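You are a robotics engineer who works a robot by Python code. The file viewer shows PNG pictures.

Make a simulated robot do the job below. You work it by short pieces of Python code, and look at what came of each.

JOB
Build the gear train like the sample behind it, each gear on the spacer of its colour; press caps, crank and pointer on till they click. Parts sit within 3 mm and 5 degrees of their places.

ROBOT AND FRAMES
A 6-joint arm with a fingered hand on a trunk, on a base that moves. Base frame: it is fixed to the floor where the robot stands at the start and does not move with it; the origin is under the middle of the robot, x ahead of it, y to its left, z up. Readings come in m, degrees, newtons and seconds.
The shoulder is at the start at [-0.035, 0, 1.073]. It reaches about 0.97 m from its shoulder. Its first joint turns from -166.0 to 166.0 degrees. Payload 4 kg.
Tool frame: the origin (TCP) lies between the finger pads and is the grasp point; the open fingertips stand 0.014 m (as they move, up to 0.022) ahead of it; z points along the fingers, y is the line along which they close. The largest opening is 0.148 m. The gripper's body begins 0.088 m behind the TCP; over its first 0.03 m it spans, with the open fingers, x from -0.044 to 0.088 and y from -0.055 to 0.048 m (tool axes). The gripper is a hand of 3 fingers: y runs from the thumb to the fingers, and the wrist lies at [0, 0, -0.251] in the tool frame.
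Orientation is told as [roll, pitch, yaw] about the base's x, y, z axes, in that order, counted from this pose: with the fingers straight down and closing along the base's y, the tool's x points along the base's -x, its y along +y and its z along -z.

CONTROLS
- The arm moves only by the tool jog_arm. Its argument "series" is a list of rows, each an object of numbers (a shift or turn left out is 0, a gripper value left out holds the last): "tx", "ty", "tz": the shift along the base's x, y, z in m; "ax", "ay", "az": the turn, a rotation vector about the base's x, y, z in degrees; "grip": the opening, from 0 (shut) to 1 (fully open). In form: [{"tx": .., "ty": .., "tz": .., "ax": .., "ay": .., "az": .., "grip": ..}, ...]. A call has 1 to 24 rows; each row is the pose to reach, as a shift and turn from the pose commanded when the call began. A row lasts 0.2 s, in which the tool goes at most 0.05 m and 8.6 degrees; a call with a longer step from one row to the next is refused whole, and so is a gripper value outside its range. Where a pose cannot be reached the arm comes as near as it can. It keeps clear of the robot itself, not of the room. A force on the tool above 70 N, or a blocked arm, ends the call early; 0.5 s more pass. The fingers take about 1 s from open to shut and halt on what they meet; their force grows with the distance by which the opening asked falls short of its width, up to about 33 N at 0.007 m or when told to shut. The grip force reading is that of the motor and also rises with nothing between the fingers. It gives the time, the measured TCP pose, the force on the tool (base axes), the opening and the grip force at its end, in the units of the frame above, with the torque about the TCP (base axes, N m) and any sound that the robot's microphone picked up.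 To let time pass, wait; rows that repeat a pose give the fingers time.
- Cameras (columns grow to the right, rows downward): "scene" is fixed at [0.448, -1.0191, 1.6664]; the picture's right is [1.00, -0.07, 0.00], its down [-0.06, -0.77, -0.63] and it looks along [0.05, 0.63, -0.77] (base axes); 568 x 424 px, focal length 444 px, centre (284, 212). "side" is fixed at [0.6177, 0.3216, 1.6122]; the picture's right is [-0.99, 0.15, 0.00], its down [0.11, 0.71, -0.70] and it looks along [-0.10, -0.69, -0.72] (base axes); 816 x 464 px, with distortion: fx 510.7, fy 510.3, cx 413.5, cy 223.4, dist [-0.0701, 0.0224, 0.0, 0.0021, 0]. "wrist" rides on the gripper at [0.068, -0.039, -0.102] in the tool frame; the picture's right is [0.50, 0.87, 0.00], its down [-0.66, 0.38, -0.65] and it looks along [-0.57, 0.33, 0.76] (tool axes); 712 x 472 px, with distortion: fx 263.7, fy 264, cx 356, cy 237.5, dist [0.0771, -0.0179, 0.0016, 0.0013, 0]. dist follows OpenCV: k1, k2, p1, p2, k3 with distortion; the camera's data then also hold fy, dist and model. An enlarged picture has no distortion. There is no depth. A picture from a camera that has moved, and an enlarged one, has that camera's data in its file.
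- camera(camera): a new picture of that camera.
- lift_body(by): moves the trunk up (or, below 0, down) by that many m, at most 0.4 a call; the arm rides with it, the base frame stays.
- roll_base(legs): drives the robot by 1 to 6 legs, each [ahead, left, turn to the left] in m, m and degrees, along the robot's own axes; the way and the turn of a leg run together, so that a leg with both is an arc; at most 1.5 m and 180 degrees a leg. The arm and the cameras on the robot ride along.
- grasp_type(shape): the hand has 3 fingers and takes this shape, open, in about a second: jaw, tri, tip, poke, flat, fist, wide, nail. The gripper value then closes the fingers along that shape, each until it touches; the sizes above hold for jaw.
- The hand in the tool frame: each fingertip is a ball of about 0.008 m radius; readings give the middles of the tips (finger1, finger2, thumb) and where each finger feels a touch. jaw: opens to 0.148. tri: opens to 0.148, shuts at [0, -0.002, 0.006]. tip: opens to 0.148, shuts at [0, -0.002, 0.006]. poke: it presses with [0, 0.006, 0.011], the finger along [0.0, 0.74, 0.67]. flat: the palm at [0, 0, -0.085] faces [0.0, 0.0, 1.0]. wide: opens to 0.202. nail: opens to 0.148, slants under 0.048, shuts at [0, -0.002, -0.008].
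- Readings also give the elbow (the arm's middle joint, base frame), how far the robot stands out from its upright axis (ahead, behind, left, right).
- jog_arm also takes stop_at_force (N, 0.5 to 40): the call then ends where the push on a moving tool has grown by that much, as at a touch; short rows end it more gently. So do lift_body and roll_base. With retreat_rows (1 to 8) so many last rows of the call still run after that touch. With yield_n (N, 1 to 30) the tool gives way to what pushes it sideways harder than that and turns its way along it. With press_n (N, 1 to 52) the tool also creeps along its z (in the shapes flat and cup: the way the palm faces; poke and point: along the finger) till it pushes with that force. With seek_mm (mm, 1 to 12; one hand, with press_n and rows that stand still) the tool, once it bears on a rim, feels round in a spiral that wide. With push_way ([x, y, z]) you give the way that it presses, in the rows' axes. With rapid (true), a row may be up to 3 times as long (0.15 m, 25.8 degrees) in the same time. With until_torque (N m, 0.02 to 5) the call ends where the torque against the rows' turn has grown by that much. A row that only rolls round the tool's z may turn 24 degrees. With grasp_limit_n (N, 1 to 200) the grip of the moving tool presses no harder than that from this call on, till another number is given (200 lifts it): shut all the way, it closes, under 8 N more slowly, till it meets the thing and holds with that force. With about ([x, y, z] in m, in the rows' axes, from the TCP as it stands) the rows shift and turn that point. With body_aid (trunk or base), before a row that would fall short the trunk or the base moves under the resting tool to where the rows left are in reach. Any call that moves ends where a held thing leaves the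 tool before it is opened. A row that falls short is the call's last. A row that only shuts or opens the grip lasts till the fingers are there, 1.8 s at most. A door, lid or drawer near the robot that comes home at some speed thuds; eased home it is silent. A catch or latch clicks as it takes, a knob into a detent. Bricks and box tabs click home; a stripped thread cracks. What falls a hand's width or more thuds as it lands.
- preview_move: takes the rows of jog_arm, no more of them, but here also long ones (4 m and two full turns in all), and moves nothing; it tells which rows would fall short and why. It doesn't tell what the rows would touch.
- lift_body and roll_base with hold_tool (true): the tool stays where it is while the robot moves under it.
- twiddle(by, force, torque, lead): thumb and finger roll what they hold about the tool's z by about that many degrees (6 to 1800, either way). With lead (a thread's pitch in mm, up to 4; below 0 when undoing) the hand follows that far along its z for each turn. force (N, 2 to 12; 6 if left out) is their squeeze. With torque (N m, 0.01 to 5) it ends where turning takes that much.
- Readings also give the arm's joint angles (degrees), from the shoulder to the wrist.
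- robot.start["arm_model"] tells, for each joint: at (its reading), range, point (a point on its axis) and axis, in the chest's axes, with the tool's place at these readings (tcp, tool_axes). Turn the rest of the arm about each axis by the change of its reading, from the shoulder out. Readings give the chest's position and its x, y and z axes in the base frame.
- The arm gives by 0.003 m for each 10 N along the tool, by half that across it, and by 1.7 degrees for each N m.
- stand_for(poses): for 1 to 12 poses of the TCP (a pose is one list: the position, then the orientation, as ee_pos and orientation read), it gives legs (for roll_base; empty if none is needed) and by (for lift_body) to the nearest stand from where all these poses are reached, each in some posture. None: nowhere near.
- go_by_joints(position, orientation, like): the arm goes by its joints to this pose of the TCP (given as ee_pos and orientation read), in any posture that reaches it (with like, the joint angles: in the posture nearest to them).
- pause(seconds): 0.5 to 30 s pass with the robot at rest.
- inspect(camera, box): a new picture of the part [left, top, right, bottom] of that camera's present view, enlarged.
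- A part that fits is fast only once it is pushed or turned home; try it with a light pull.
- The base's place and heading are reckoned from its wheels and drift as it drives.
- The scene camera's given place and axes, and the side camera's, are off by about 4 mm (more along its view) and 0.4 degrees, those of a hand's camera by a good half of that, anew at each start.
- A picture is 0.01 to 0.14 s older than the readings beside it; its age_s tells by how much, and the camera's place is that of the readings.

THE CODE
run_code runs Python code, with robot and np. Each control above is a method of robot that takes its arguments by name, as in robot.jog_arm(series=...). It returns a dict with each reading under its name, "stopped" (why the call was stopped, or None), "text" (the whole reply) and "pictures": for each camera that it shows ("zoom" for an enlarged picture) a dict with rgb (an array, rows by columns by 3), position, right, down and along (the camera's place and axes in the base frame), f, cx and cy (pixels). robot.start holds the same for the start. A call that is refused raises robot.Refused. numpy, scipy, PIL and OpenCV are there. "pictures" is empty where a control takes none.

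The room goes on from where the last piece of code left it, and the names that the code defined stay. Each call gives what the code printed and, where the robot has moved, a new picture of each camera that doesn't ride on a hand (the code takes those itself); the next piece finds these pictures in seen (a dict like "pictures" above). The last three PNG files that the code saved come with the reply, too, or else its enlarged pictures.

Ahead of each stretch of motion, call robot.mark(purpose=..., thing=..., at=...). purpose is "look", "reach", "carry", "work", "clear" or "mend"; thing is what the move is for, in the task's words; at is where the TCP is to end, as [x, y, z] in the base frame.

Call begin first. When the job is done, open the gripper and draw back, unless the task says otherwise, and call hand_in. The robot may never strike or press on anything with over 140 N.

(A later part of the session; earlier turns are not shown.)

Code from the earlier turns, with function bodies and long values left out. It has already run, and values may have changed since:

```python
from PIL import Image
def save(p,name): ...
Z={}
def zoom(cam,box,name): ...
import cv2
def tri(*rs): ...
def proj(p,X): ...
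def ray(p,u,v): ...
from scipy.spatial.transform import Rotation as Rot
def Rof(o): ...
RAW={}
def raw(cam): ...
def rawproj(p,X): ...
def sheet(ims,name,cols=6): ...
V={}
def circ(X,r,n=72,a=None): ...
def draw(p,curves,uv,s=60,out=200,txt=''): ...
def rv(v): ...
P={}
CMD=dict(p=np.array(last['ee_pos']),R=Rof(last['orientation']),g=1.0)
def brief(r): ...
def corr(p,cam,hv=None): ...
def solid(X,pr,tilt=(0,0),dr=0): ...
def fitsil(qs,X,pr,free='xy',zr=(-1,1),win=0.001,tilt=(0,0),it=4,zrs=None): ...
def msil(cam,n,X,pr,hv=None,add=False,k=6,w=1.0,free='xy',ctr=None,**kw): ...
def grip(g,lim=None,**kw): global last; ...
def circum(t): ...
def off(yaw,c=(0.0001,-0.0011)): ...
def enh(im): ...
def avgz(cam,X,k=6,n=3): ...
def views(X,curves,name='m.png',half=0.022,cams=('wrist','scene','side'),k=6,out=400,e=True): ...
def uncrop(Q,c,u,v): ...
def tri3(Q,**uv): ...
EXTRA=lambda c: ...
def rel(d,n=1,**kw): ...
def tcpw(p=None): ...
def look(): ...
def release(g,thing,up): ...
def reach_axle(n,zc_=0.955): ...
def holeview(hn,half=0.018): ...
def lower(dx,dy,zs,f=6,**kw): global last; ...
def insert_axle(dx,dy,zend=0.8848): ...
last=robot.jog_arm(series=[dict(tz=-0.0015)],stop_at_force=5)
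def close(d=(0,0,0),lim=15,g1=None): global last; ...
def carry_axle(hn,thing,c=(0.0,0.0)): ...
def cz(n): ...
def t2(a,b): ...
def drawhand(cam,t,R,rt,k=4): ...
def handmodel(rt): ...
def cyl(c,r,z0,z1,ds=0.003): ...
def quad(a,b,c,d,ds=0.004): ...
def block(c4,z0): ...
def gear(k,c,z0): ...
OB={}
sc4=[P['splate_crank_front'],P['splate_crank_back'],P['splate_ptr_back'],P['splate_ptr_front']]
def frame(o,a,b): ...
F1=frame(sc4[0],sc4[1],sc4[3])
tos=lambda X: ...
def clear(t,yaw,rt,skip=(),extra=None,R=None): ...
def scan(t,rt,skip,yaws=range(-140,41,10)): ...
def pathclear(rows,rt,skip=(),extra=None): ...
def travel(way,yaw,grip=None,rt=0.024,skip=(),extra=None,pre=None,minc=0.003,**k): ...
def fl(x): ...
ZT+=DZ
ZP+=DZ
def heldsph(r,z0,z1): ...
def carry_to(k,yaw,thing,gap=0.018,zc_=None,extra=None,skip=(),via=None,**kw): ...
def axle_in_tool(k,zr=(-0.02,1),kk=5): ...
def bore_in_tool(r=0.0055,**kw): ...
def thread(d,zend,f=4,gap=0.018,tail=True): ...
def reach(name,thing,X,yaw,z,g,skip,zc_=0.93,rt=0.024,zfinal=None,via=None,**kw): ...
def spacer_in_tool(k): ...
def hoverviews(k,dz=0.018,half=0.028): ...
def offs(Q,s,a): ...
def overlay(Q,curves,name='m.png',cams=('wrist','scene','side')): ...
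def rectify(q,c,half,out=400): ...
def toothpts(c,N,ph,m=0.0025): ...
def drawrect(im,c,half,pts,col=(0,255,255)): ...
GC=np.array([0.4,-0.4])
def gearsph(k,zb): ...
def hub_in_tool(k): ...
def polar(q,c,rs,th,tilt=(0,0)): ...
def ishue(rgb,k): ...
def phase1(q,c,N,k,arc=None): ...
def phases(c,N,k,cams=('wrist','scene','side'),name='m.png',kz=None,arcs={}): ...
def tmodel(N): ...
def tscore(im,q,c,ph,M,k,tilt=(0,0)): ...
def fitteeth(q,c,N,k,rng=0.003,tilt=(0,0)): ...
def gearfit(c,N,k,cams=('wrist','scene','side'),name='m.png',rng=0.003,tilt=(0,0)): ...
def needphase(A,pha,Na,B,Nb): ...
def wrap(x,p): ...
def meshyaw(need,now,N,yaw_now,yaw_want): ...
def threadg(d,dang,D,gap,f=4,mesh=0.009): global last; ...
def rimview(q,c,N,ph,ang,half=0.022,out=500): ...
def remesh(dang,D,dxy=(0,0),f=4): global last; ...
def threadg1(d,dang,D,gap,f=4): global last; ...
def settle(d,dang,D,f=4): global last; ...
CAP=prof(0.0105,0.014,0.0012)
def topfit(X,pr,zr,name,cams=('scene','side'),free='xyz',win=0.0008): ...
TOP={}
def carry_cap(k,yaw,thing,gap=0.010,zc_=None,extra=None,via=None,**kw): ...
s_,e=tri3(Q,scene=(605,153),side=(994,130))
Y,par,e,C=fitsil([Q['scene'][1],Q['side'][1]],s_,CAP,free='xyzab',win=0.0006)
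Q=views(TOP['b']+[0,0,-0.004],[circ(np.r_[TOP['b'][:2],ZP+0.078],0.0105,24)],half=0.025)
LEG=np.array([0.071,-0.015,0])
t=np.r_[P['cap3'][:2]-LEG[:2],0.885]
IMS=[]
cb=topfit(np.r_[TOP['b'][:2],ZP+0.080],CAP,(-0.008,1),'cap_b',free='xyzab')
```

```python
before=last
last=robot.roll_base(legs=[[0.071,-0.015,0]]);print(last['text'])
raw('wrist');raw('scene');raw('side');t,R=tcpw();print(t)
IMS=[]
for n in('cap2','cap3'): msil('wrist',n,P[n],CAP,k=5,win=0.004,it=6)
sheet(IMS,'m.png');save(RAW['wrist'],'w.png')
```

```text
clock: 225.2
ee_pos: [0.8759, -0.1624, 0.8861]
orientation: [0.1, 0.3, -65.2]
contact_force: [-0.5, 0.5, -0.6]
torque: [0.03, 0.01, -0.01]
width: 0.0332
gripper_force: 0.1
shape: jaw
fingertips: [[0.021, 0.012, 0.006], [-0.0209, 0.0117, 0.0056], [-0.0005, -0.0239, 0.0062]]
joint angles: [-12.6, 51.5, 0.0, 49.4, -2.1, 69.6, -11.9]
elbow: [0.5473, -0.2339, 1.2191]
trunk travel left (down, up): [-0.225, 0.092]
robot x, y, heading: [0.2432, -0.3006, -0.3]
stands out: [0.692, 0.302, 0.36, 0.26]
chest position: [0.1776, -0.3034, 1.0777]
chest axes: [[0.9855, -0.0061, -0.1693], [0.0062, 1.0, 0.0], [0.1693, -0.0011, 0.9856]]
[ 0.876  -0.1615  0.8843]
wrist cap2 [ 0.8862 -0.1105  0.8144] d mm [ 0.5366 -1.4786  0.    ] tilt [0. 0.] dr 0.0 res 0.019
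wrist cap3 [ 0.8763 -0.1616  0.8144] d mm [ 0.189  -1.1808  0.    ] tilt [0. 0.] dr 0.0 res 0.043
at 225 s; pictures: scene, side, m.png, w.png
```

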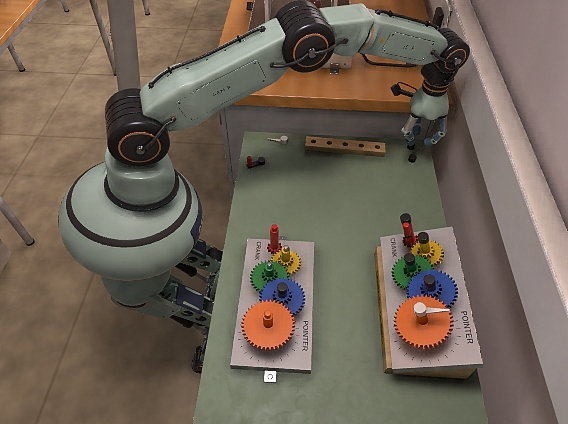

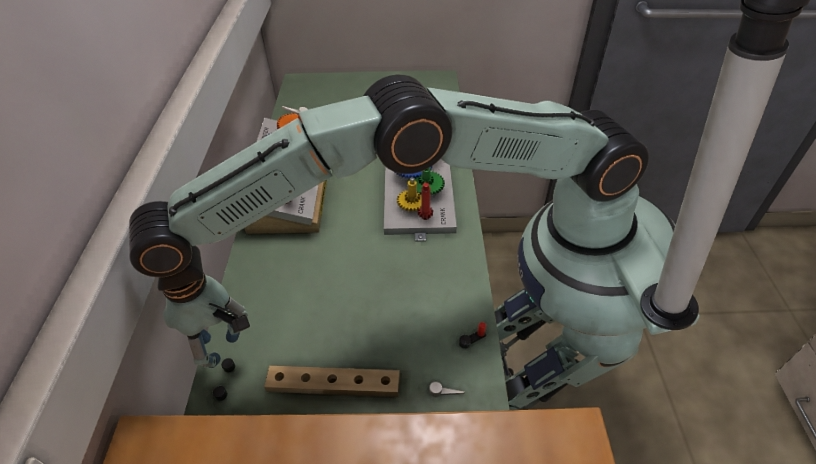

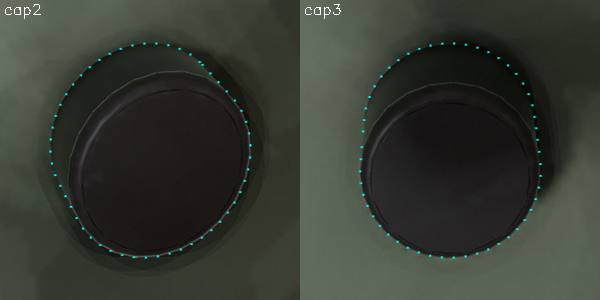

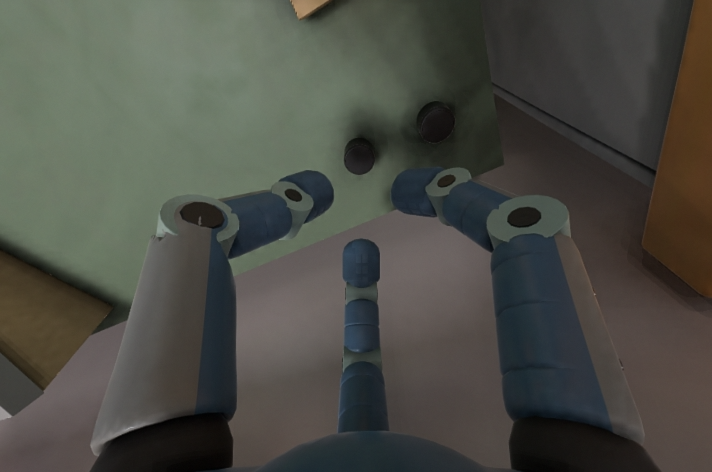

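```python
zoom('scene',[420,0,568,424],'sc_wall');zoom('side',[0,0,300,464],'sd_wall')
```

```text
sc_wall (424, 568, 3) {'position': array([ 0.448 , -1.0191,  1.6664]), 'right': array([ 0.9973, -0.0735,  0.    ]), 'down': array([-0.0569, -0.7719, -0.6332]), 'along': array([ 0.0465,  0.6315, -0.774 ]), 'f': 443.5, 'cx': 284.0, 'cy': 212.0, 'age_s': 0.087}
sd_wall (459, 816, 3) {'position': array([0.6177, 0.3216, 1.6122]), 'right': array([-0.9889,  0.1489,  0.    ]), 'down': array([ 0.1069,  0.7096, -0.6964]), 'along': array([-0.1037, -0.6887, -0.7176]), 'f': 479.5, 'cx': 428.0, 'cy': 220.8, 'age_s': 0.082}
at 225 s; pictures: sc_wall.png, sd_wall.png
```

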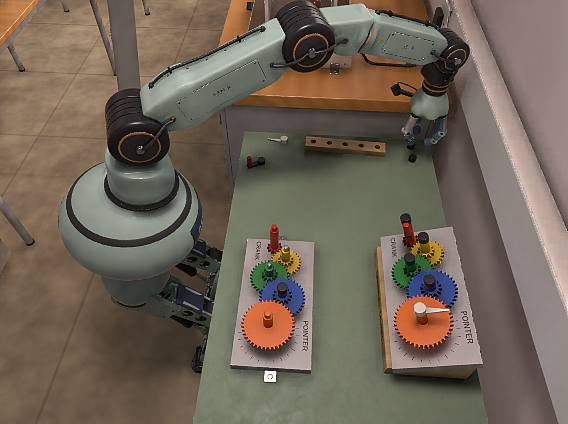

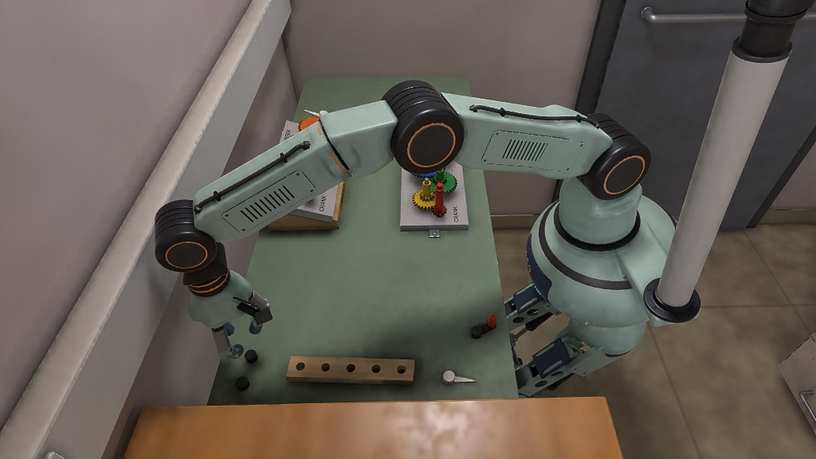

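```python
w1=np.array(Image.open('w1.png'));pw1=dict(RAW['wrist']);z=V[('wrist','h1')]
for k in('position','right','down','along'): pw1[k]=z[k]
pw1['rgb']=w1;pw1=corr(pw1,'wrist')
sdw=corr(Z['sd_wall'],'side');ns=np.array([0.991,-0.134,0])
def hit_s(p,uv,s):
    o,d=ray(p,*uv);return o+d*(s-o@ns)/(d@ns)
im=cv2.resize(w1,None,fx=1.6,fy=1.6)
for s,col in((0.94,(255,0,0)),(0.98,(0,255,0)),(1.02,(0,255,255))):
    a,b=hit_s(sdw,(283,28),s),hit_s(sdw,(90,455),s);print(s,a,b)
    for t_ in np.linspace(0,1,40):
        uv=rawproj(pw1,a*(1-t_)+b*t_)*1.6;cv2.circle(im,(int(uv[0]),int(uv[1])),2,col,-1)
Image.fromarray(im).save('m.png')
```

```text
0.94 [ 0.8114 -1.0141  1.0384] [0.9596 0.0815 1.0557]
0.98 [ 0.8322 -1.1586  0.9765] [0.9964 0.0558 0.9956]
1.02 [ 0.853  -1.3032  0.9145] [1.0333 0.03   0.9355]
at 225 s; pictures: m.png
```

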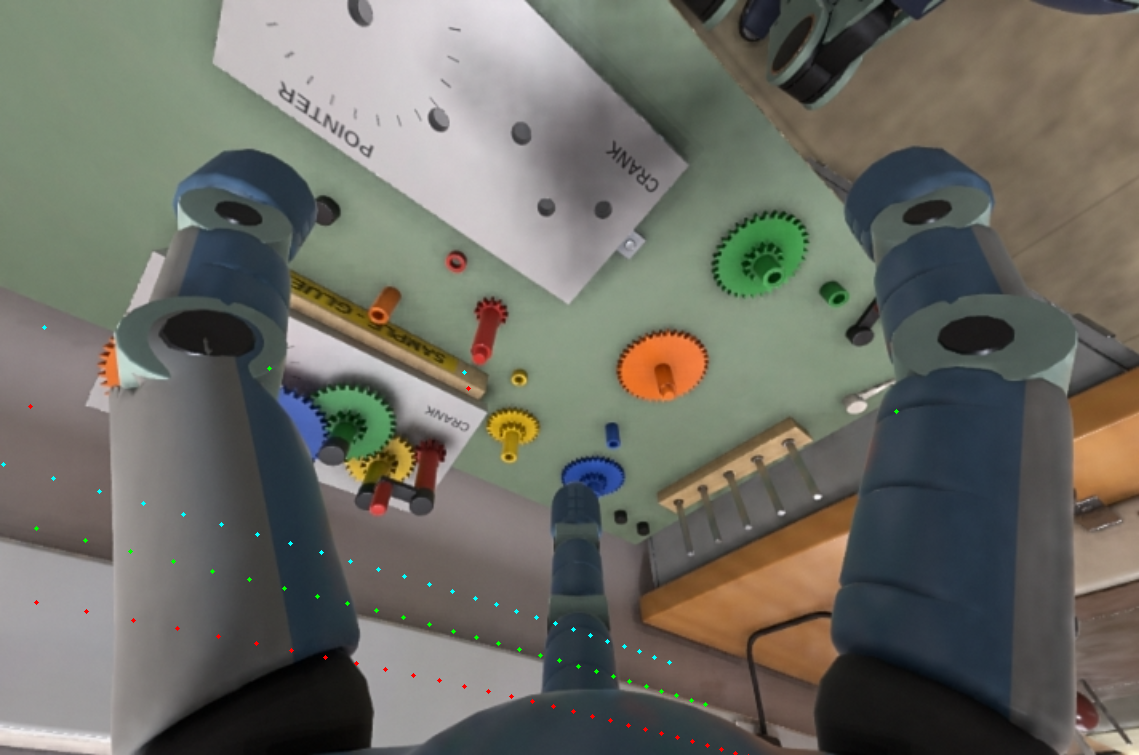

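```python
OB['trunking']=quad([0.83,-1.115,1.0],[0.99,0.07,1.0],[0.99,0.07,1.12],[0.83,-1.115,1.12],0.01)
CMD['p']=np.array([0.8756,-0.1606,0.885])
t=np.r_[(P['cap3']-off(-18,GC*1e-3))[:2],ZT+0.020]
travel([t],-18,rt=0.026,skip=['cap3'],yspan=(0,0.7),step=0.03)
look()
def cap_in_tool(n):
    y=msil('wrist',n,P[n],CAP,k=5,win=0.003,it=6);t,R=tcpw();a=R.T@(y-t)*1e3;print('in tool',a)
    return a,R@np.r_[(a[:2]-GC)*1e-3,0]
IMS=[];a,d=cap_in_tool('cap3');sheet(IMS,'m.png')
assert np.linalg.norm(d)<0.004
lower(d[0],d[1],[0.002,0.004,0.0052],f=2)
close(lim=20);c_,r_=circum(last['touch']);print(c_,r_);look()
Q=views(P['cap3']+[0,0,-0.005],[circ(P['cap3'],0.0105,24)],half=0.025,name='m2.png')
```

```text
path clearance 21.1 ('cap2', 10) rows 11
{'clock': 227.8, 'ee_pos': [0.875, -0.1621, 0.8199], 'orientation': [0.0, 0.4, -18.3], 'contact_force': [0.2, 0.0, -0.3], 'torque': [0.0, -0.03, 0.01], 'width': 0.0332, 'gripper_force': 0.0, 'stopped': None}
    fingertips: [[0.021, 0.012, 0.006], [-0.0209, 0.0117, 0.0056], [-0.0005, -0.0239, 0.0062]] | joint angles: [-12.4, 56.8, 0.0, 49.8, -2.2, 64.3, -58.8] | joints allow a turn about the tool's z of: [230.0, -110.0]
    cmd [ 0.8766 -0.1602  0.8203] err mm [-1.5919 -1.9429 -0.4   ]
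    tcp(cam) [ 0.8759 -0.1617  0.8193] err mm [-0.6692 -1.5415 -0.9805]
wrist cap3 [ 0.875  -0.1628  0.8144] d mm [-1.0479 -2.3542  0.    ] tilt [0. 0.] dr 0.0 res 0.061
in tool [ 0.4725 -1.2916  4.9553]
{'clock': 228.6, 'ee_pos': [0.8757, -0.162, 0.8154], 'orientation': [0.0, 0.3, -18.4], 'contact_force': [0.1, 0.5, -0.1], 'torque': [0.02, 0.0, 0.02], 'width': 0.0332, 'gripper_force': 0.0, 'stopped': None}
    fingertips: [[0.021, 0.012, 0.006], [-0.0209, 0.0117, 0.0056], [-0.0005, -0.0239, 0.0062]] | joint angles: [-12.3, 57.1, 0.0, 49.9, -2.1, 63.8, -58.9] | joints allow a turn about the tool's z of: [230.0, -110.0]
{'clock': 230.0, 'ee_pos': [0.876, -0.1626, 0.814], 'orientation': [0.0, 0.4, -18.2], 'contact_force': [-0.3, -0.3, 0.2], 'torque': [0.01, 0.01, 0.01], 'width': 0.019, 'gripper_force': 19.7, 'stopped': None}
    mean force: [0.07, 0.15, -0.13] | fingertips: [[0.0123, 0.0071, 0.0048], [-0.0139, 0.0081, 0.0037], [-0.0002, -0.0145, 0.0049]] | touch: [[0.0089, 0.0052, 0.0045], [-0.0101, 0.0061, 0.0044], [0.0, -0.0088, 0.0039]] | joint angles: [-12.3, 57.2, 0.0, 49.9, -2.1, 63.7, -58.9] | joints allow a turn about the tool's z of: [230.0, -110.0]
[-0.0008  0.0015] 0.010364822967360549
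    tcp(cam) [ 0.8751 -0.1621  0.8151] err mm [-1.1141 -1.0973  0.0225]
at 230 s; pictures: scene, side, m.png, m2.png
```

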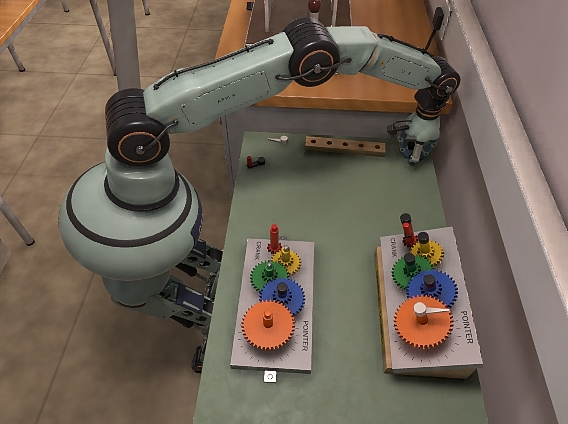

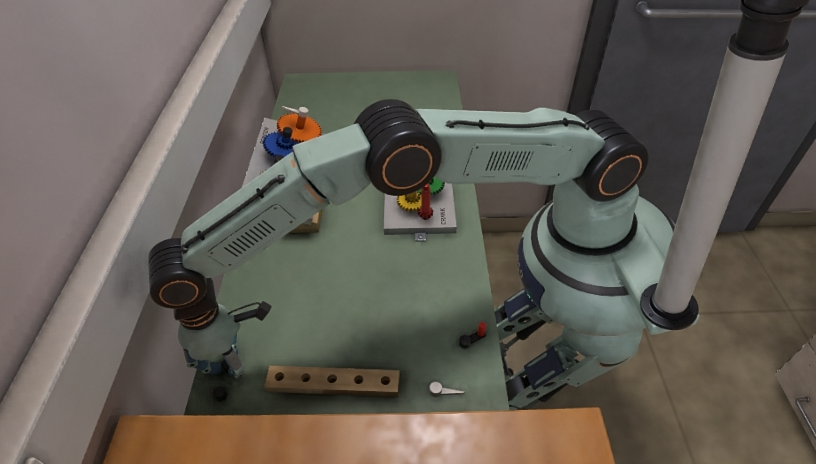

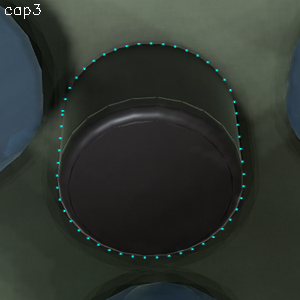

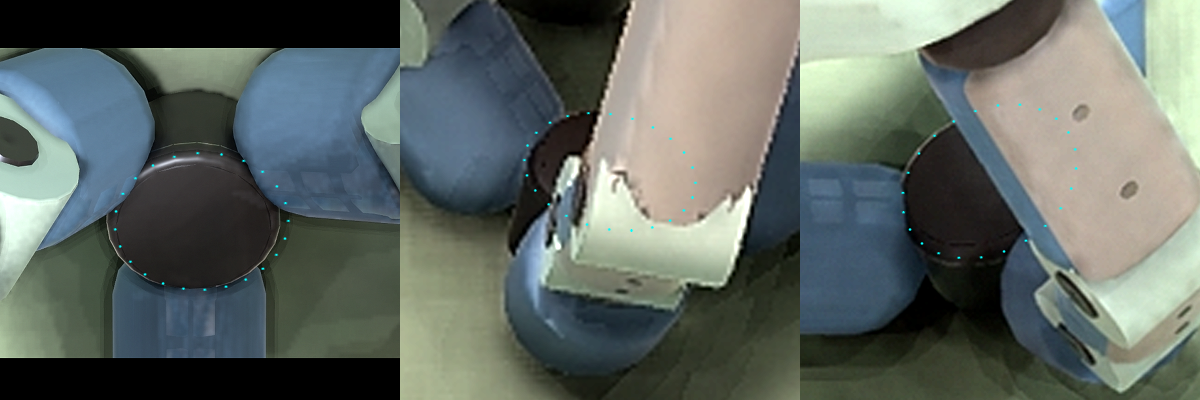

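```python
del OB['cap3']
HELD=dict(c=np.array([-0.0004,0.0008]),top=0.0,h=0.014)
carry_cap('g',-40,"cap onto the green gear's axle",zc_=0.94,blend=0.05,step=0.045)
Q=views(TOP['g']+[0,0,0.014],[circ(TOP['g']-[0,0,0.001],0.005,12)],half=0.025)
```

```text
path clearance 9.8 ('ax_g', 19) rows 18
{'clock': 234.4, 'ee_pos': [0.4573, -0.5365, 0.9206], 'orientation': [0.0, 0.2, -40.4], 'contact_force': [-0.2, -0.2, -0.1], 'torque': [0.02, -0.03, -0.01], 'width': 0.0186, 'gripper_force': 14.0, 'stopped': None}
    fingertips: [[0.0124, 0.0079, 0.0051], [-0.0145, 0.0076, 0.0048], [-0.0002, -0.0145, 0.0049]] | touch: [[0.008, 0.0045, 0.0051], [-0.0097, 0.0061, 0.0046], [0.0006, -0.0086, 0.005]] | joint angles: [44.9, 4.5, 0.0, 133.0, 11.6, 36.3, -103.9] | joints allow a turn about the tool's z of: [270.0, -70.0]
    cmd [ 0.4593 -0.5345  0.9217] err mm [-2.0043 -1.9732 -1.1214]
    tcp(cam) [ 0.4583 -0.5359  0.9215] err mm [-0.9892 -1.357  -0.1808]
at 234 s; pictures: scene, side, m.png
```

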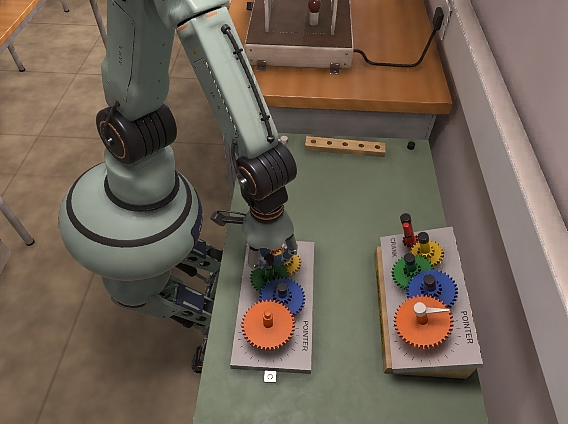

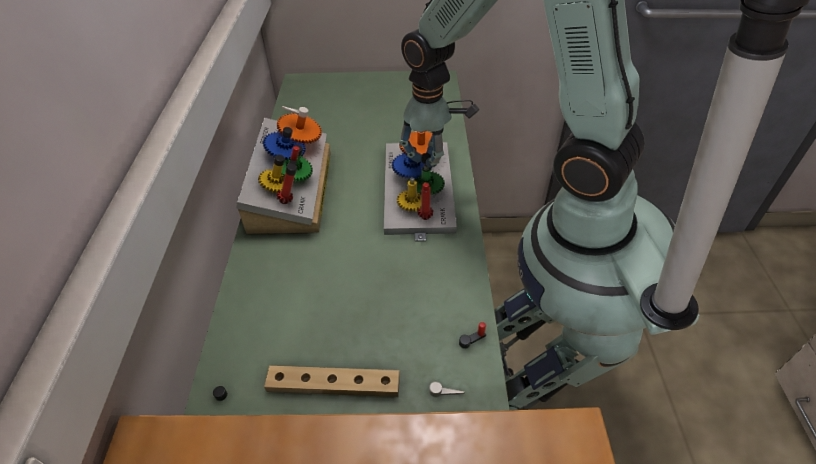

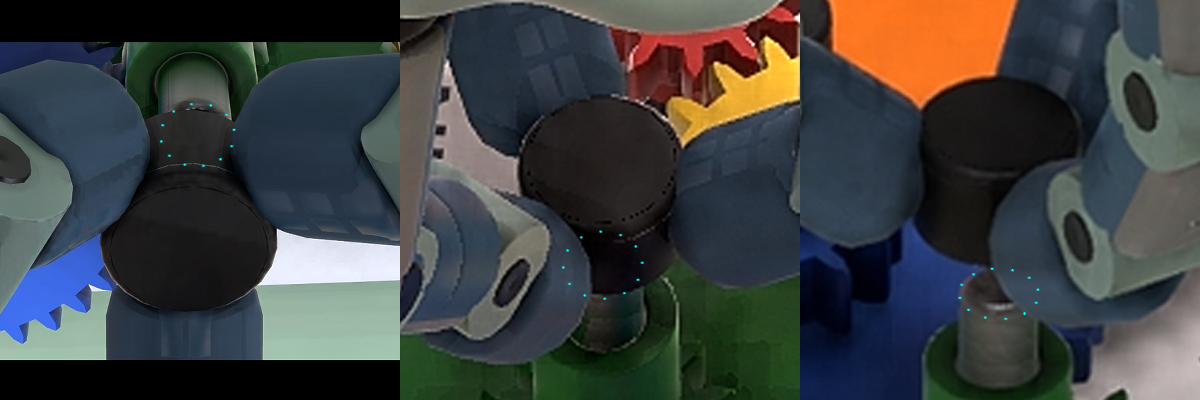

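```python
def capfit(Q,sc,sd,k,pr=None):
    s_,e=tri3(Q,scene=sc,side=sd)
    Y,par,e2,C=fitsil([Q['scene'][1],Q['side'][1]],s_,pr or CAP,free='xyzab',win=0.0006)
    B=Y+rv([par['a'],par['b'],0])@[0,0,-0.014]
    print('click',s_,'fit top',Y,'tilt',np.degrees([par['a'],par['b']]),'res',round(e2,3),'\n  to axle: top',(TOP[k]-Y)*1e3,'bottom',(TOP[k]-B)*1e3)
    overlay(Q,[solid(Y,[(0.0105,-0.001),(0.0105,-0.014)],(par['a'],par['b']))[0][::4]])
    return Y,B
Y,B=capfit(Q,(599,163),(1001,123),'g')
IMS=[];cb=topfit(np.r_[TOP['b'][:2],ZP+0.080],CAP,(-0.008,1),'cap_b',free='xyz');print((cb[2]-ZP)*1e3);sheet(IMS,'m2.png')
```

```text
click [ 0.46   -0.5358  0.9227] fit top [ 0.4603 -0.5351  0.9223] tilt [-3.8723  1.2713] res 0.134 
  to axle: top [ -0.1565   0.908  -24.5801] bottom [  0.1539   1.8534 -10.6155]
cap_b [ 0.4828 -0.5909  0.9011] d mm [-0.199  -0.2622  0.8039] tilt [0. 0.] res 0.059
80.80394710217587
at 234 s; pictures: m.png, m2.png
```

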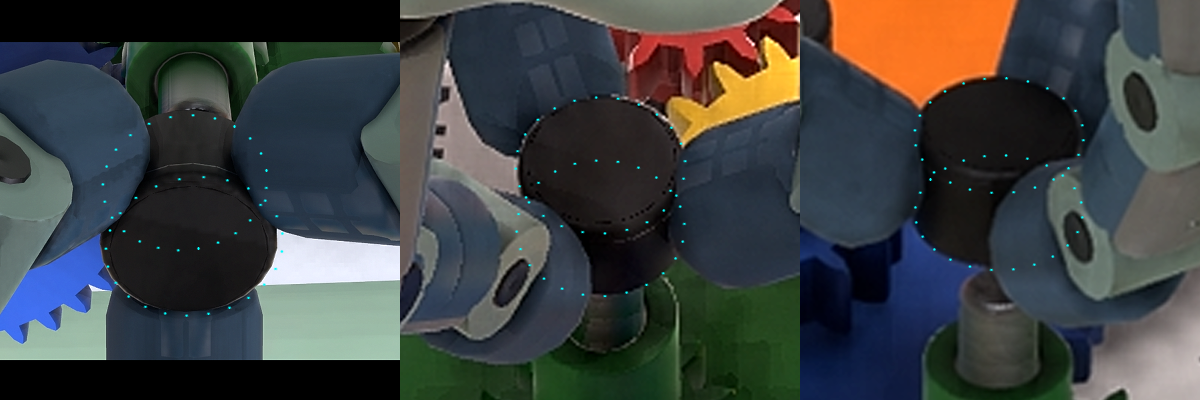

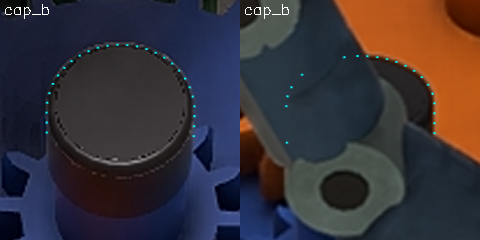

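```python
nrm=F1[:,2];tl=Rot.align_vectors([nrm],[[0,0,1]])[0].as_rotvec();print(nrm,np.degrees(tl))
IMS=[];ST={}
for n in('s_capy','s_capb','s_crank','s_ptr'):
    qs=[avgz(c,P[n])[1] for c in('scene','side')]
    Y,par,e,C=fitsil(qs,P[n],CAP,free='xyz',zr=(-0.008,1),win=0.0008,tilt=tl[:2]);ST[n]=Y
    print(n,Y,(Y-P[n])*1e3,round(e,3),'height',((Y-sc4[0])@nrm)*1e3)
    for q,c in zip(qs,C):
        sc=q['f']/((Y-q['position'])@q['along']);IMS.append(draw(q,[c[::3]],proj(q,Y-nrm*0.008),s=0.022*sc,out=300,txt=n))
sheet(IMS,'m.png',4)
# plane of the sample's orange gear face
c0=tos(np.r_[P['h5'][:2],ZP+0.048]);pts=[]
for cam in('scene','side'):
    q=avgz(cam,c0)[1];Y_,ph,sc=fitteeth(q,c0,40,'o',0.003,tl[:2]);pts.append(ray(q,*proj(q,Y_)));print(cam,sc)
go_,e=tri(*pts);print('orange face',go_,e,((go_-sc4[0])@nrm)*1e3,[(n,round(((ST[n]-go_)@nrm)*1e3,1)) for n in ST])
```

```text
[-0.3287  0.0489  0.9432] [ -2.8561 -19.1987   0.    ]
s_capy [ 0.7647 -0.5307  0.9611] [-1.2211  0.9583  2.2077] 0.07 height 79.03363793089761
s_capb [ 0.7501 -0.6272  0.9606] [-0.9366  0.5299  1.8153] 0.055 height 78.59989798756192
s_crank [ 0.7383 -0.4877  0.9685] [-1.3793  1.3423  1.6966] 0.056 height 96.71373655214346
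s_ptr [ 0.7139 -0.6867  0.9694] [-1.3002  0.2756  1.7983] 0.064 height 95.87596435640154
scene 37.269771575927734
side 25.21158218383789
orange face [ 0.7307 -0.6889  0.9226] [np.float64(1.1564120129547697e-05), np.float64(1.1564120129654376e-05)] 46.09523040704593 [('s_capy', np.float64(32.9)), ('s_capb', np.float64(32.5)), ('s_crank', np.float64(50.6)), ('s_ptr', np.float64(49.8))]
at 234 s; pictures: m.png
```

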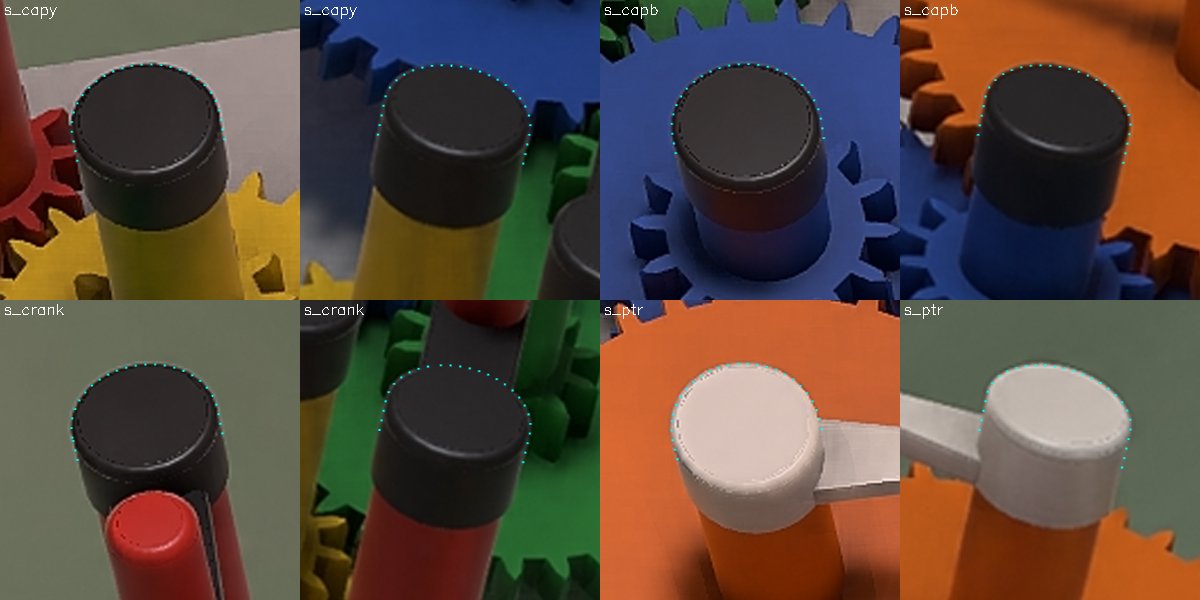

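```python
def press_on(d,Dfull,gap,thing,over=0.0045,f=15):
    robot.mark(purpose="work",thing=thing,at=fl(CMD['p']+[d[0],d[1],-Dfull]))
    zs=[0.004,gap-0.002,gap+0.001,gap+0.004,Dfull-0.004,Dfull-0.002,Dfull,Dfull+0.002,Dfull+over]
    lower(d[0],d[1],zs,f=f);print('    heard:',last.get('heard'));return look()
press_on([0.0,0.0011],Y[2]-(ZP+0.0808),B[2]-TOP['g'][2],"cap on the green gear's axle")
Q=views(TOP['g']+[0,0,-0.004],[circ(np.r_[TOP['g'][:2],ZP+0.0798],0.0105,24)],half=0.025)
```

```text
{'clock': 236.6, 'ee_pos': [0.4581, -0.535, 0.8989], 'orientation': [-0.1, 0.2, -40.3], 'contact_force': [-1.2, 0.0, 3.1], 'torque': [-0.01, -0.03, 0.01], 'width': 0.0187, 'gripper_force': 20.2, 'stopped': "stopped in row 5: the force on the tool changed by as much as was asked; the commanded pose now lies on the row's line, as far along as the tool got"}
    fingertips: [[0.0121, 0.0067, 0.0046], [-0.0135, 0.008, 0.0038], [-0.0002, -0.0145, 0.0049]] | touch: [[0.0083, 0.0052, 0.0056], [-0.0106, 0.0056, 0.0041], [0.0001, -0.009, 0.0051]] | joint angles: [44.2, 7.5, 0.0, 134.0, 12.4, 32.3, -104.4] | joints allow a turn about the tool's z of: [270.0, -60.0] | heard: snap | stopped in row 5: the force on the tool changed by as much as was asked; the commanded pose now lies on the row's line, as far along as the tool got
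    heard: snap
    tcp(cam) [ 0.46   -0.5349  0.899 ] err mm [1.9236 0.1027 0.1308]
at 237 s; pictures: scene, side, m.png
```

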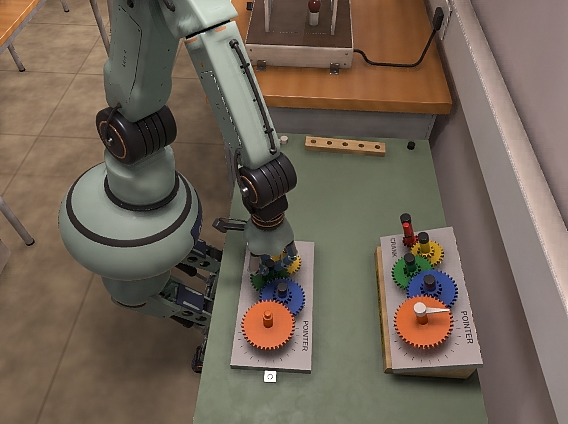

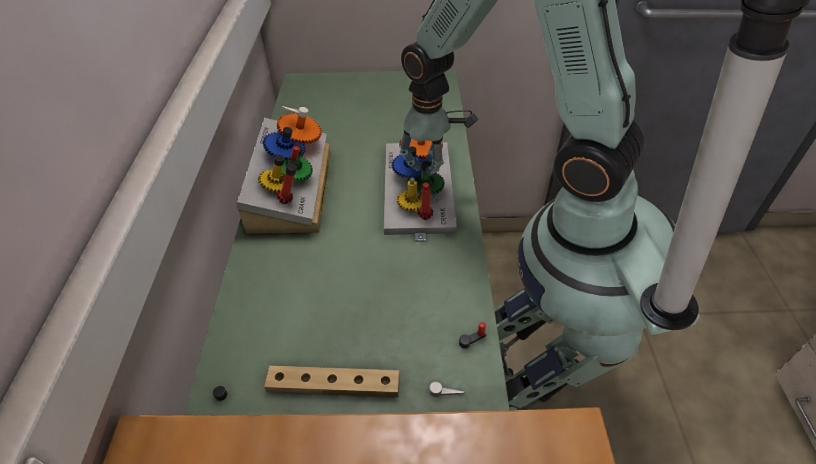

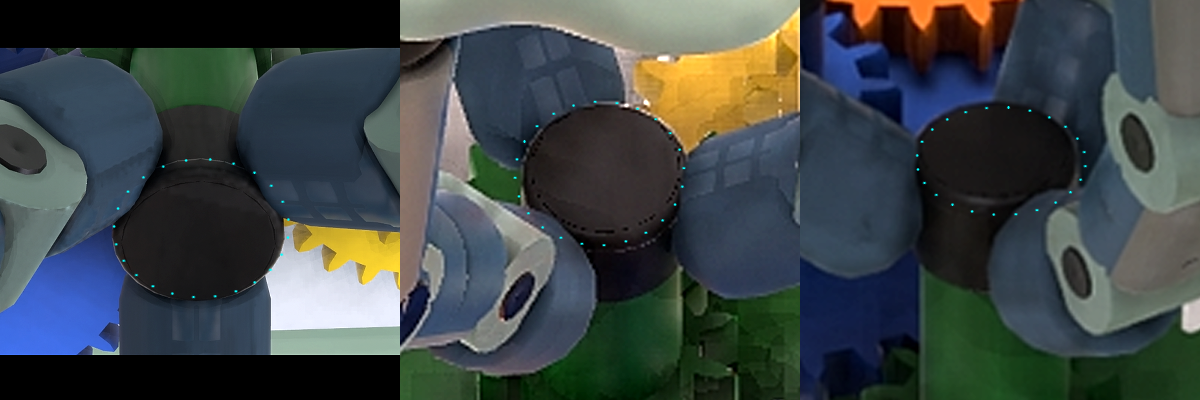

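```python
OB['cap_g']=cyl(TOP['g'],0.0105,ZP+0.066,ZP+0.081)
CMD['p']=np.array([0.4593,-0.5334,0.8995])
release(0.22,"cap",0.045)
t=np.r_[(P['cap2']-off(-15,GC*1e-3))[:2],ZT+0.020]
robot.mark(purpose="reach",thing="cap",at=fl(np.r_[t[:2],ZT+0.0145]))
travel([np.r_[CMD['p'][:2],0.948],[0.62,-0.38,0.945],np.r_[t[:2],0.88],t],-15,rt=0.026,skip=['cap_g','ax_g','g_g','cap2'],pre=[dict(tz=0.005)],blend=0.03,yspan=(0.2,0.8),step=0.045)
look()
IMS=[];a,d=cap_in_tool('cap2');sheet(IMS,'m2.png')
assert np.linalg.norm(d)<0.004
lower(d[0],d[1],[0.002,0.004,0.0052],f=2)
close(lim=20);c_,r_=circum(last['touch']);print(c_,r_)
assert 0.0085<r_<0.012
del OB['cap2']
HELD=dict(c=c_*0.6,top=0.0,h=0.014)
carry_cap('y',18,"cap onto the yellow gear's axle",zc_=0.94,blend=0.06,step=0.045,yspan=(0.3,0.9))
Q=views(TOP['y']+[0,0,0.014],[circ(TOP['y']-[0,0,0.001],0.005,12)],half=0.025)
```

```text
{'clock': 238.3, 'ee_pos': [0.458, -0.535, 0.8989], 'orientation': [-0.1, 0.2, -40.3], 'contact_force': [-0.2, -0.3, -0.2], 'torque': [0.02, 0.02, 0.02], 'width': 0.0309, 'gripper_force': 0.1, 'stopped': None}
    mean force: [-0.21, -0.18, 1.03] | fingertips: [[0.0214, 0.0121, 0.006], [-0.0206, 0.0122, 0.0057], [-0.0002, -0.0245, 0.0065]] | joint angles: [44.2, 7.5, 0.0, 134.0, 12.5, 32.3, -104.4] | joints allow a turn about the tool's z of: [270.0, -60.0]
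    path clearance 19.0 ('trunking', 18) rows 18
{'clock': 242.6, 'ee_pos': [0.8858, -0.1093, 0.8189], 'orientation': [0.1, 0.2, -15.5], 'contact_force': [0.0, 0.1, -0.3], 'torque': [0.01, 0.0, 0.04], 'width': 0.0313, 'gripper_force': 0.0, 'stopped': None}
    fingertips: [[0.0214, 0.0121, 0.006], [-0.0206, 0.0122, 0.0057], [0.0007, -0.0244, 0.0063]] | joint angles: [-16.4, 63.0, 0.0, 37.3, -2.7, 70.6, -57.7] | joints allow a turn about the tool's z of: [230.0, -110.0]
    cmd [ 0.8862 -0.1087  0.8203] err mm [-0.396  -0.5894 -1.4   ]
    tcp(cam) [ 0.8847 -0.11    0.8194] err mm [-1.4929 -1.2911 -0.9224]
wrist cap2 [ 0.8844 -0.1111  0.8144] d mm [-1.2937 -2.1147  0.    ] tilt [0. 0.] dr 0.0 res 0.015
in tool [-0.0413 -1.1518  4.9546]
{'clock': 244.0, 'ee_pos': [0.8859, -0.1106, 0.814], 'orientation': [0.1, 0.2, -15.5], 'contact_force': [-0.6, -0.7, -0.8], 'torque': [-0.01, -0.01, 0.01], 'width': 0.0312, 'gripper_force': 0.1, 'stopped': "stopped in row 3: the force on the tool changed by as much as was asked; the commanded pose now lies on the row's line, as far along as the tool got"}
    fingertips: [[0.0214, 0.0121, 0.006], [-0.0206, 0.0122, 0.0057], [0.0002, -0.0241, 0.0067]] | joint angles: [-16.3, 63.2, 0.0, 37.6, -2.7, 70.0, -57.8] | joints allow a turn about the tool's z of: [230.0, -110.0] | stopped in row 3: the force on the tool changed by as much as was asked; the commanded pose now lies on the row's line, as far along as the tool got
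{'clock': 244.7, 'ee_pos': [0.8864, -0.1103, 0.8167], 'orientation': [0.1, 0.1, -15.5], 'contact_force': [0.5, -0.2, 2.3], 'torque': [0.0, -0.02, 0.03], 'width': 0.0111, 'gripper_force': 9.8, 'stopped': None}
    mean force: [-0.12, 0.16, 0.77] | fingertips: [[0.0151, 0.0086, 0.007], [-0.0153, 0.0095, 0.0068], [0.0002, -0.0151, 0.0066]] | touch: [[0.0108, 0.0082, 0.0107], [-0.0121, 0.0056, 0.0112], [0.0006, -0.0093, 0.007]] | joint angles: [-16.3, 63.1, 0.0, 37.6, -2.7, 70.0, -57.8] | joints allow a turn about the tool's z of: [230.0, -110.0]
[-0.0002  0.0029] 0.01221133230034784
Traceback (most recent call last):
  File "code106", line 13, in <module>
    assert 0.0085<r_<0.012
           ^^^^^^^^^^^^^^^
AssertionError
at 245 s; pictures: scene, side, m2.png
```

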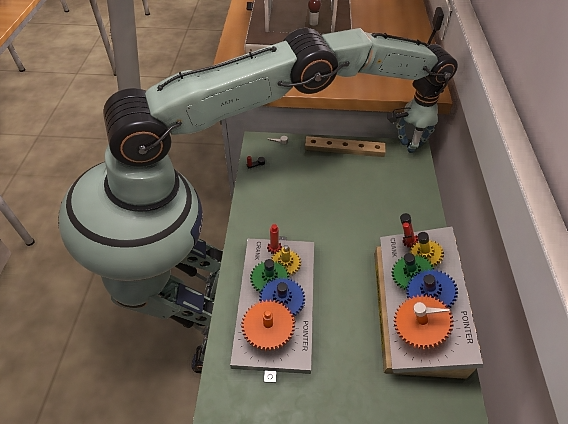

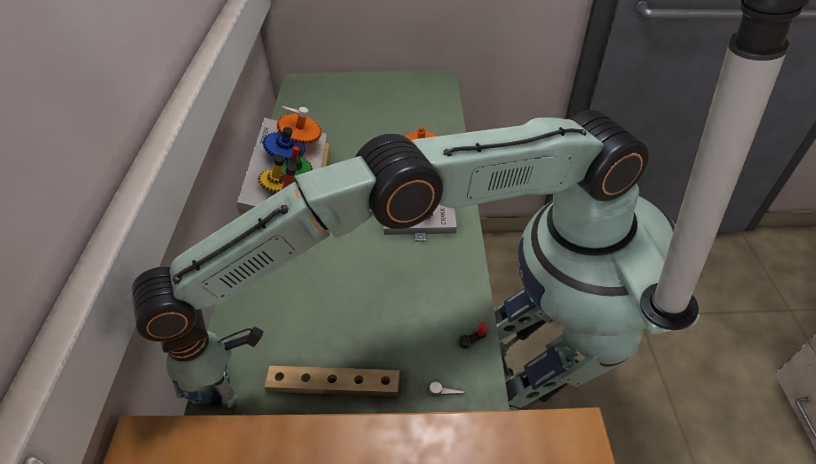

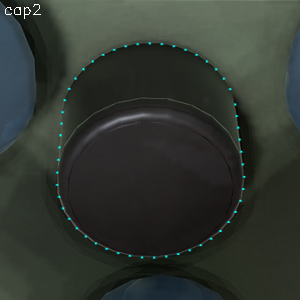

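```python
look()
Q=views(P['cap2']+[0,0,-0.005],[circ(P['cap2'],0.0105,24)],half=0.025)
```

```text
tcp(cam) [ 0.8862 -0.1105  0.8157] err mm [0.3343 0.132  1.732 ]
at 245 s; pictures: m.png
```

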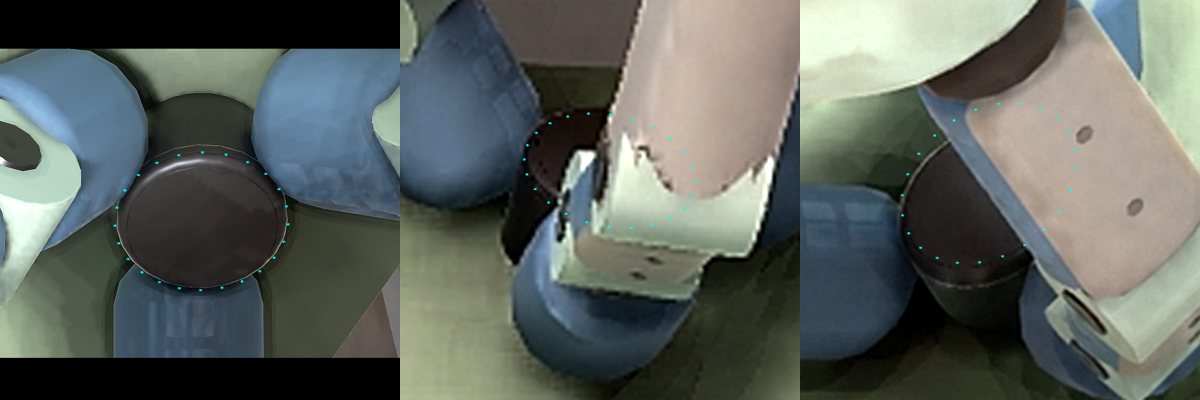

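```python
last=robot.jog_arm(series=[dict(grip=0)],grasp_limit_n=20);brief(last);print(circum(last['touch']));look()
Q=views(P['cap2']+[0,0,-0.005],[circ(P['cap2'],0.0105,24)],half=0.025)
```

```text
{'clock': 245.3, 'ee_pos': [0.8861, -0.1098, 0.8166], 'orientation': [0.1, 0.2, -15.5], 'contact_force': [0.4, -0.6, -0.3], 'torque': [-0.03, 0.02, 0.0], 'width': 0.0145, 'gripper_force': 20.2, 'stopped': None}
    mean force: [-0.22, 0.18, 0.28] | fingertips: [[0.0133, 0.0078, 0.0061], [-0.0136, 0.0082, 0.0067], [0.0003, -0.0128, 0.0055]] | touch: [[0.0091, 0.0061, 0.0058], [-0.0098, 0.0061, 0.005], [0.0, -0.0083, 0.0053]] | joint angles: [-16.3, 63.2, 0.0, 37.6, -2.7, 70.0, -57.8] | joints allow a turn about the tool's z of: [230.0, -110.0]
(array([-0.0004,  0.002 ]), np.float64(0.010302474667697532))
    tcp(cam) [ 0.8867 -0.1113  0.8162] err mm [ 0.7859 -0.7122  2.1815]
at 245 s; pictures: scene, side, m.png
```

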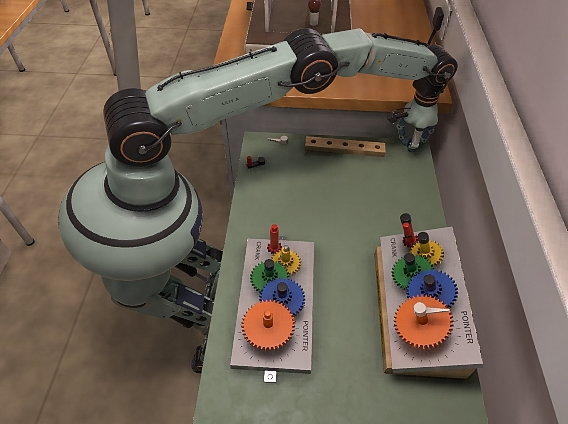

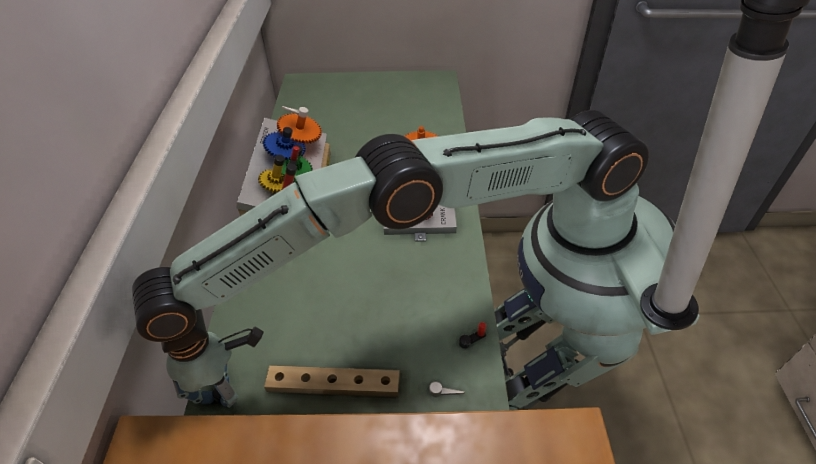

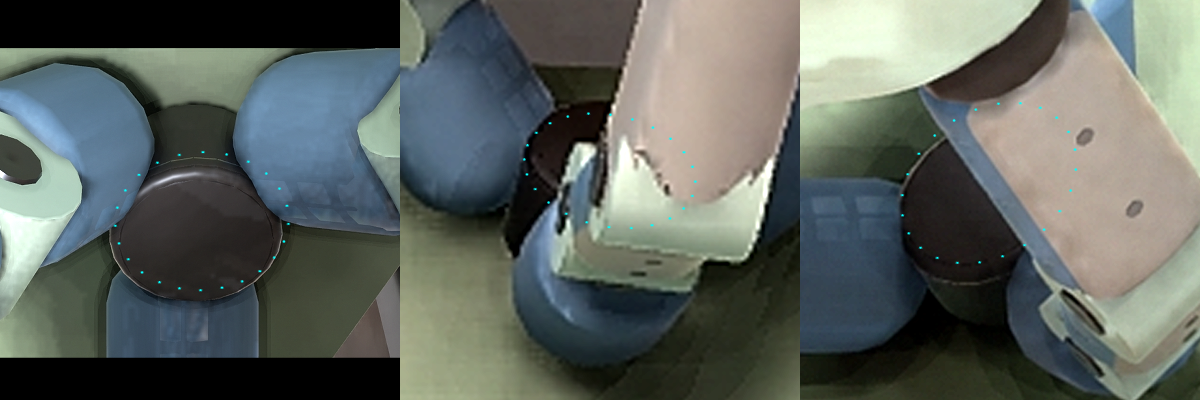

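```python
del OB['cap2']
CMD['p']=np.array([0.8870,-0.1090,0.816])
HELD=dict(c=np.array([-0.0004,0.0015]),top=0.001,h=0.014)
zb=0.015;t=np.r_[(TOP['y']-off(18,HELD['c']))[:2],TOP['y'][2]+0.010+zb]
robot.mark(purpose="carry",thing="cap onto the yellow gear's axle",at=fl(np.r_[t[:2],TOP['y'][2]+0.003]))
travel([np.r_[CMD['p'][:2],0.865],[0.66,-0.33,0.94],np.r_[t[:2]+[0.007,0.007],0.94],t],18,rt=0.015,extra=heldsph(0.0105,0.001,zb),pre=[dict(tz=0.003),dict(tz=0.008)],blend=0.03,yspan=(0.3,0.9),step=0.045)
look()
Q=views(TOP['y']+[0,0,0.014],[circ(TOP['y']-[0,0,0.001],0.005,12)],half=0.025)
```

```text
path clearance 9.4 ('ax_y', 17) rows 16
{'clock': 249.4, 'ee_pos': [0.4961, -0.4971, 0.9229], 'orientation': [0.2, 0.0, 17.7], 'contact_force': [-0.6, -0.6, -0.1], 'torque': [0.01, -0.01, 0.0], 'width': 0.0146, 'gripper_force': 20.0, 'stopped': None}
    fingertips: [[0.0133, 0.0078, 0.0061], [-0.0125, 0.0082, 0.0056], [0.0003, -0.0128, 0.0055]] | touch: [[0.0092, 0.0056, 0.0047], [-0.0095, 0.0061, 0.0053], [-0.0003, -0.0089, 0.0046]] | joint angles: [35.7, 4.1, 0.0, 132.1, 9.7, 36.4, -151.3] | joints allow a turn about the tool's z of: [320.0, -20.0]
    cmd [ 0.4976 -0.4958  0.9225] err mm [-1.4617 -1.2611  0.4161]
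    tcp(cam) [ 0.4952 -0.4983  0.9221] err mm [-2.3612 -2.4158 -0.3344]
at 249 s; pictures: scene, side, m.png
```

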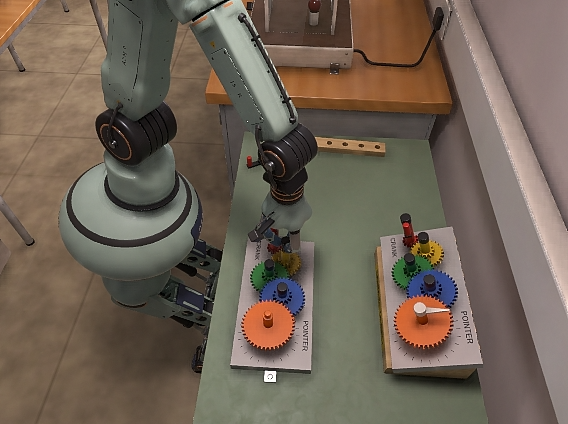

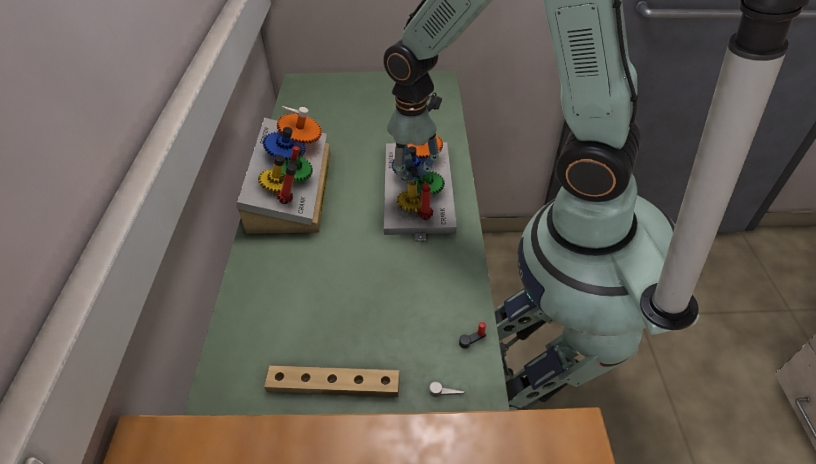

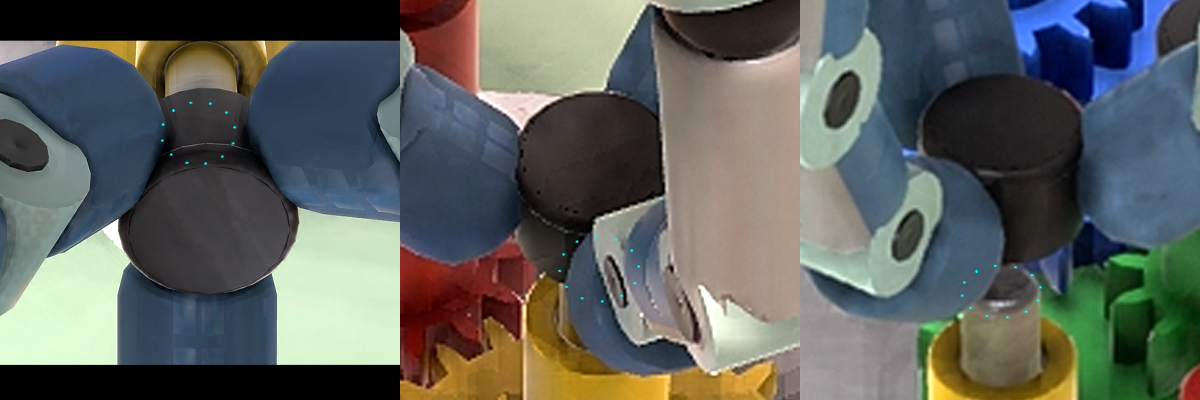

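```python
Y,B=capfit(Q,(597,157),(1001,122),'y')
```

```text
click [ 0.4969 -0.4958  0.9229] fit top [ 0.4972 -0.4956  0.9228] tilt [-0.1082  2.5788] res 0.127 
  to axle: top [  0.2828   1.3032 -25.3009] bottom [  0.9127   1.3297 -11.3151]
at 249 s; pictures: m.png
```

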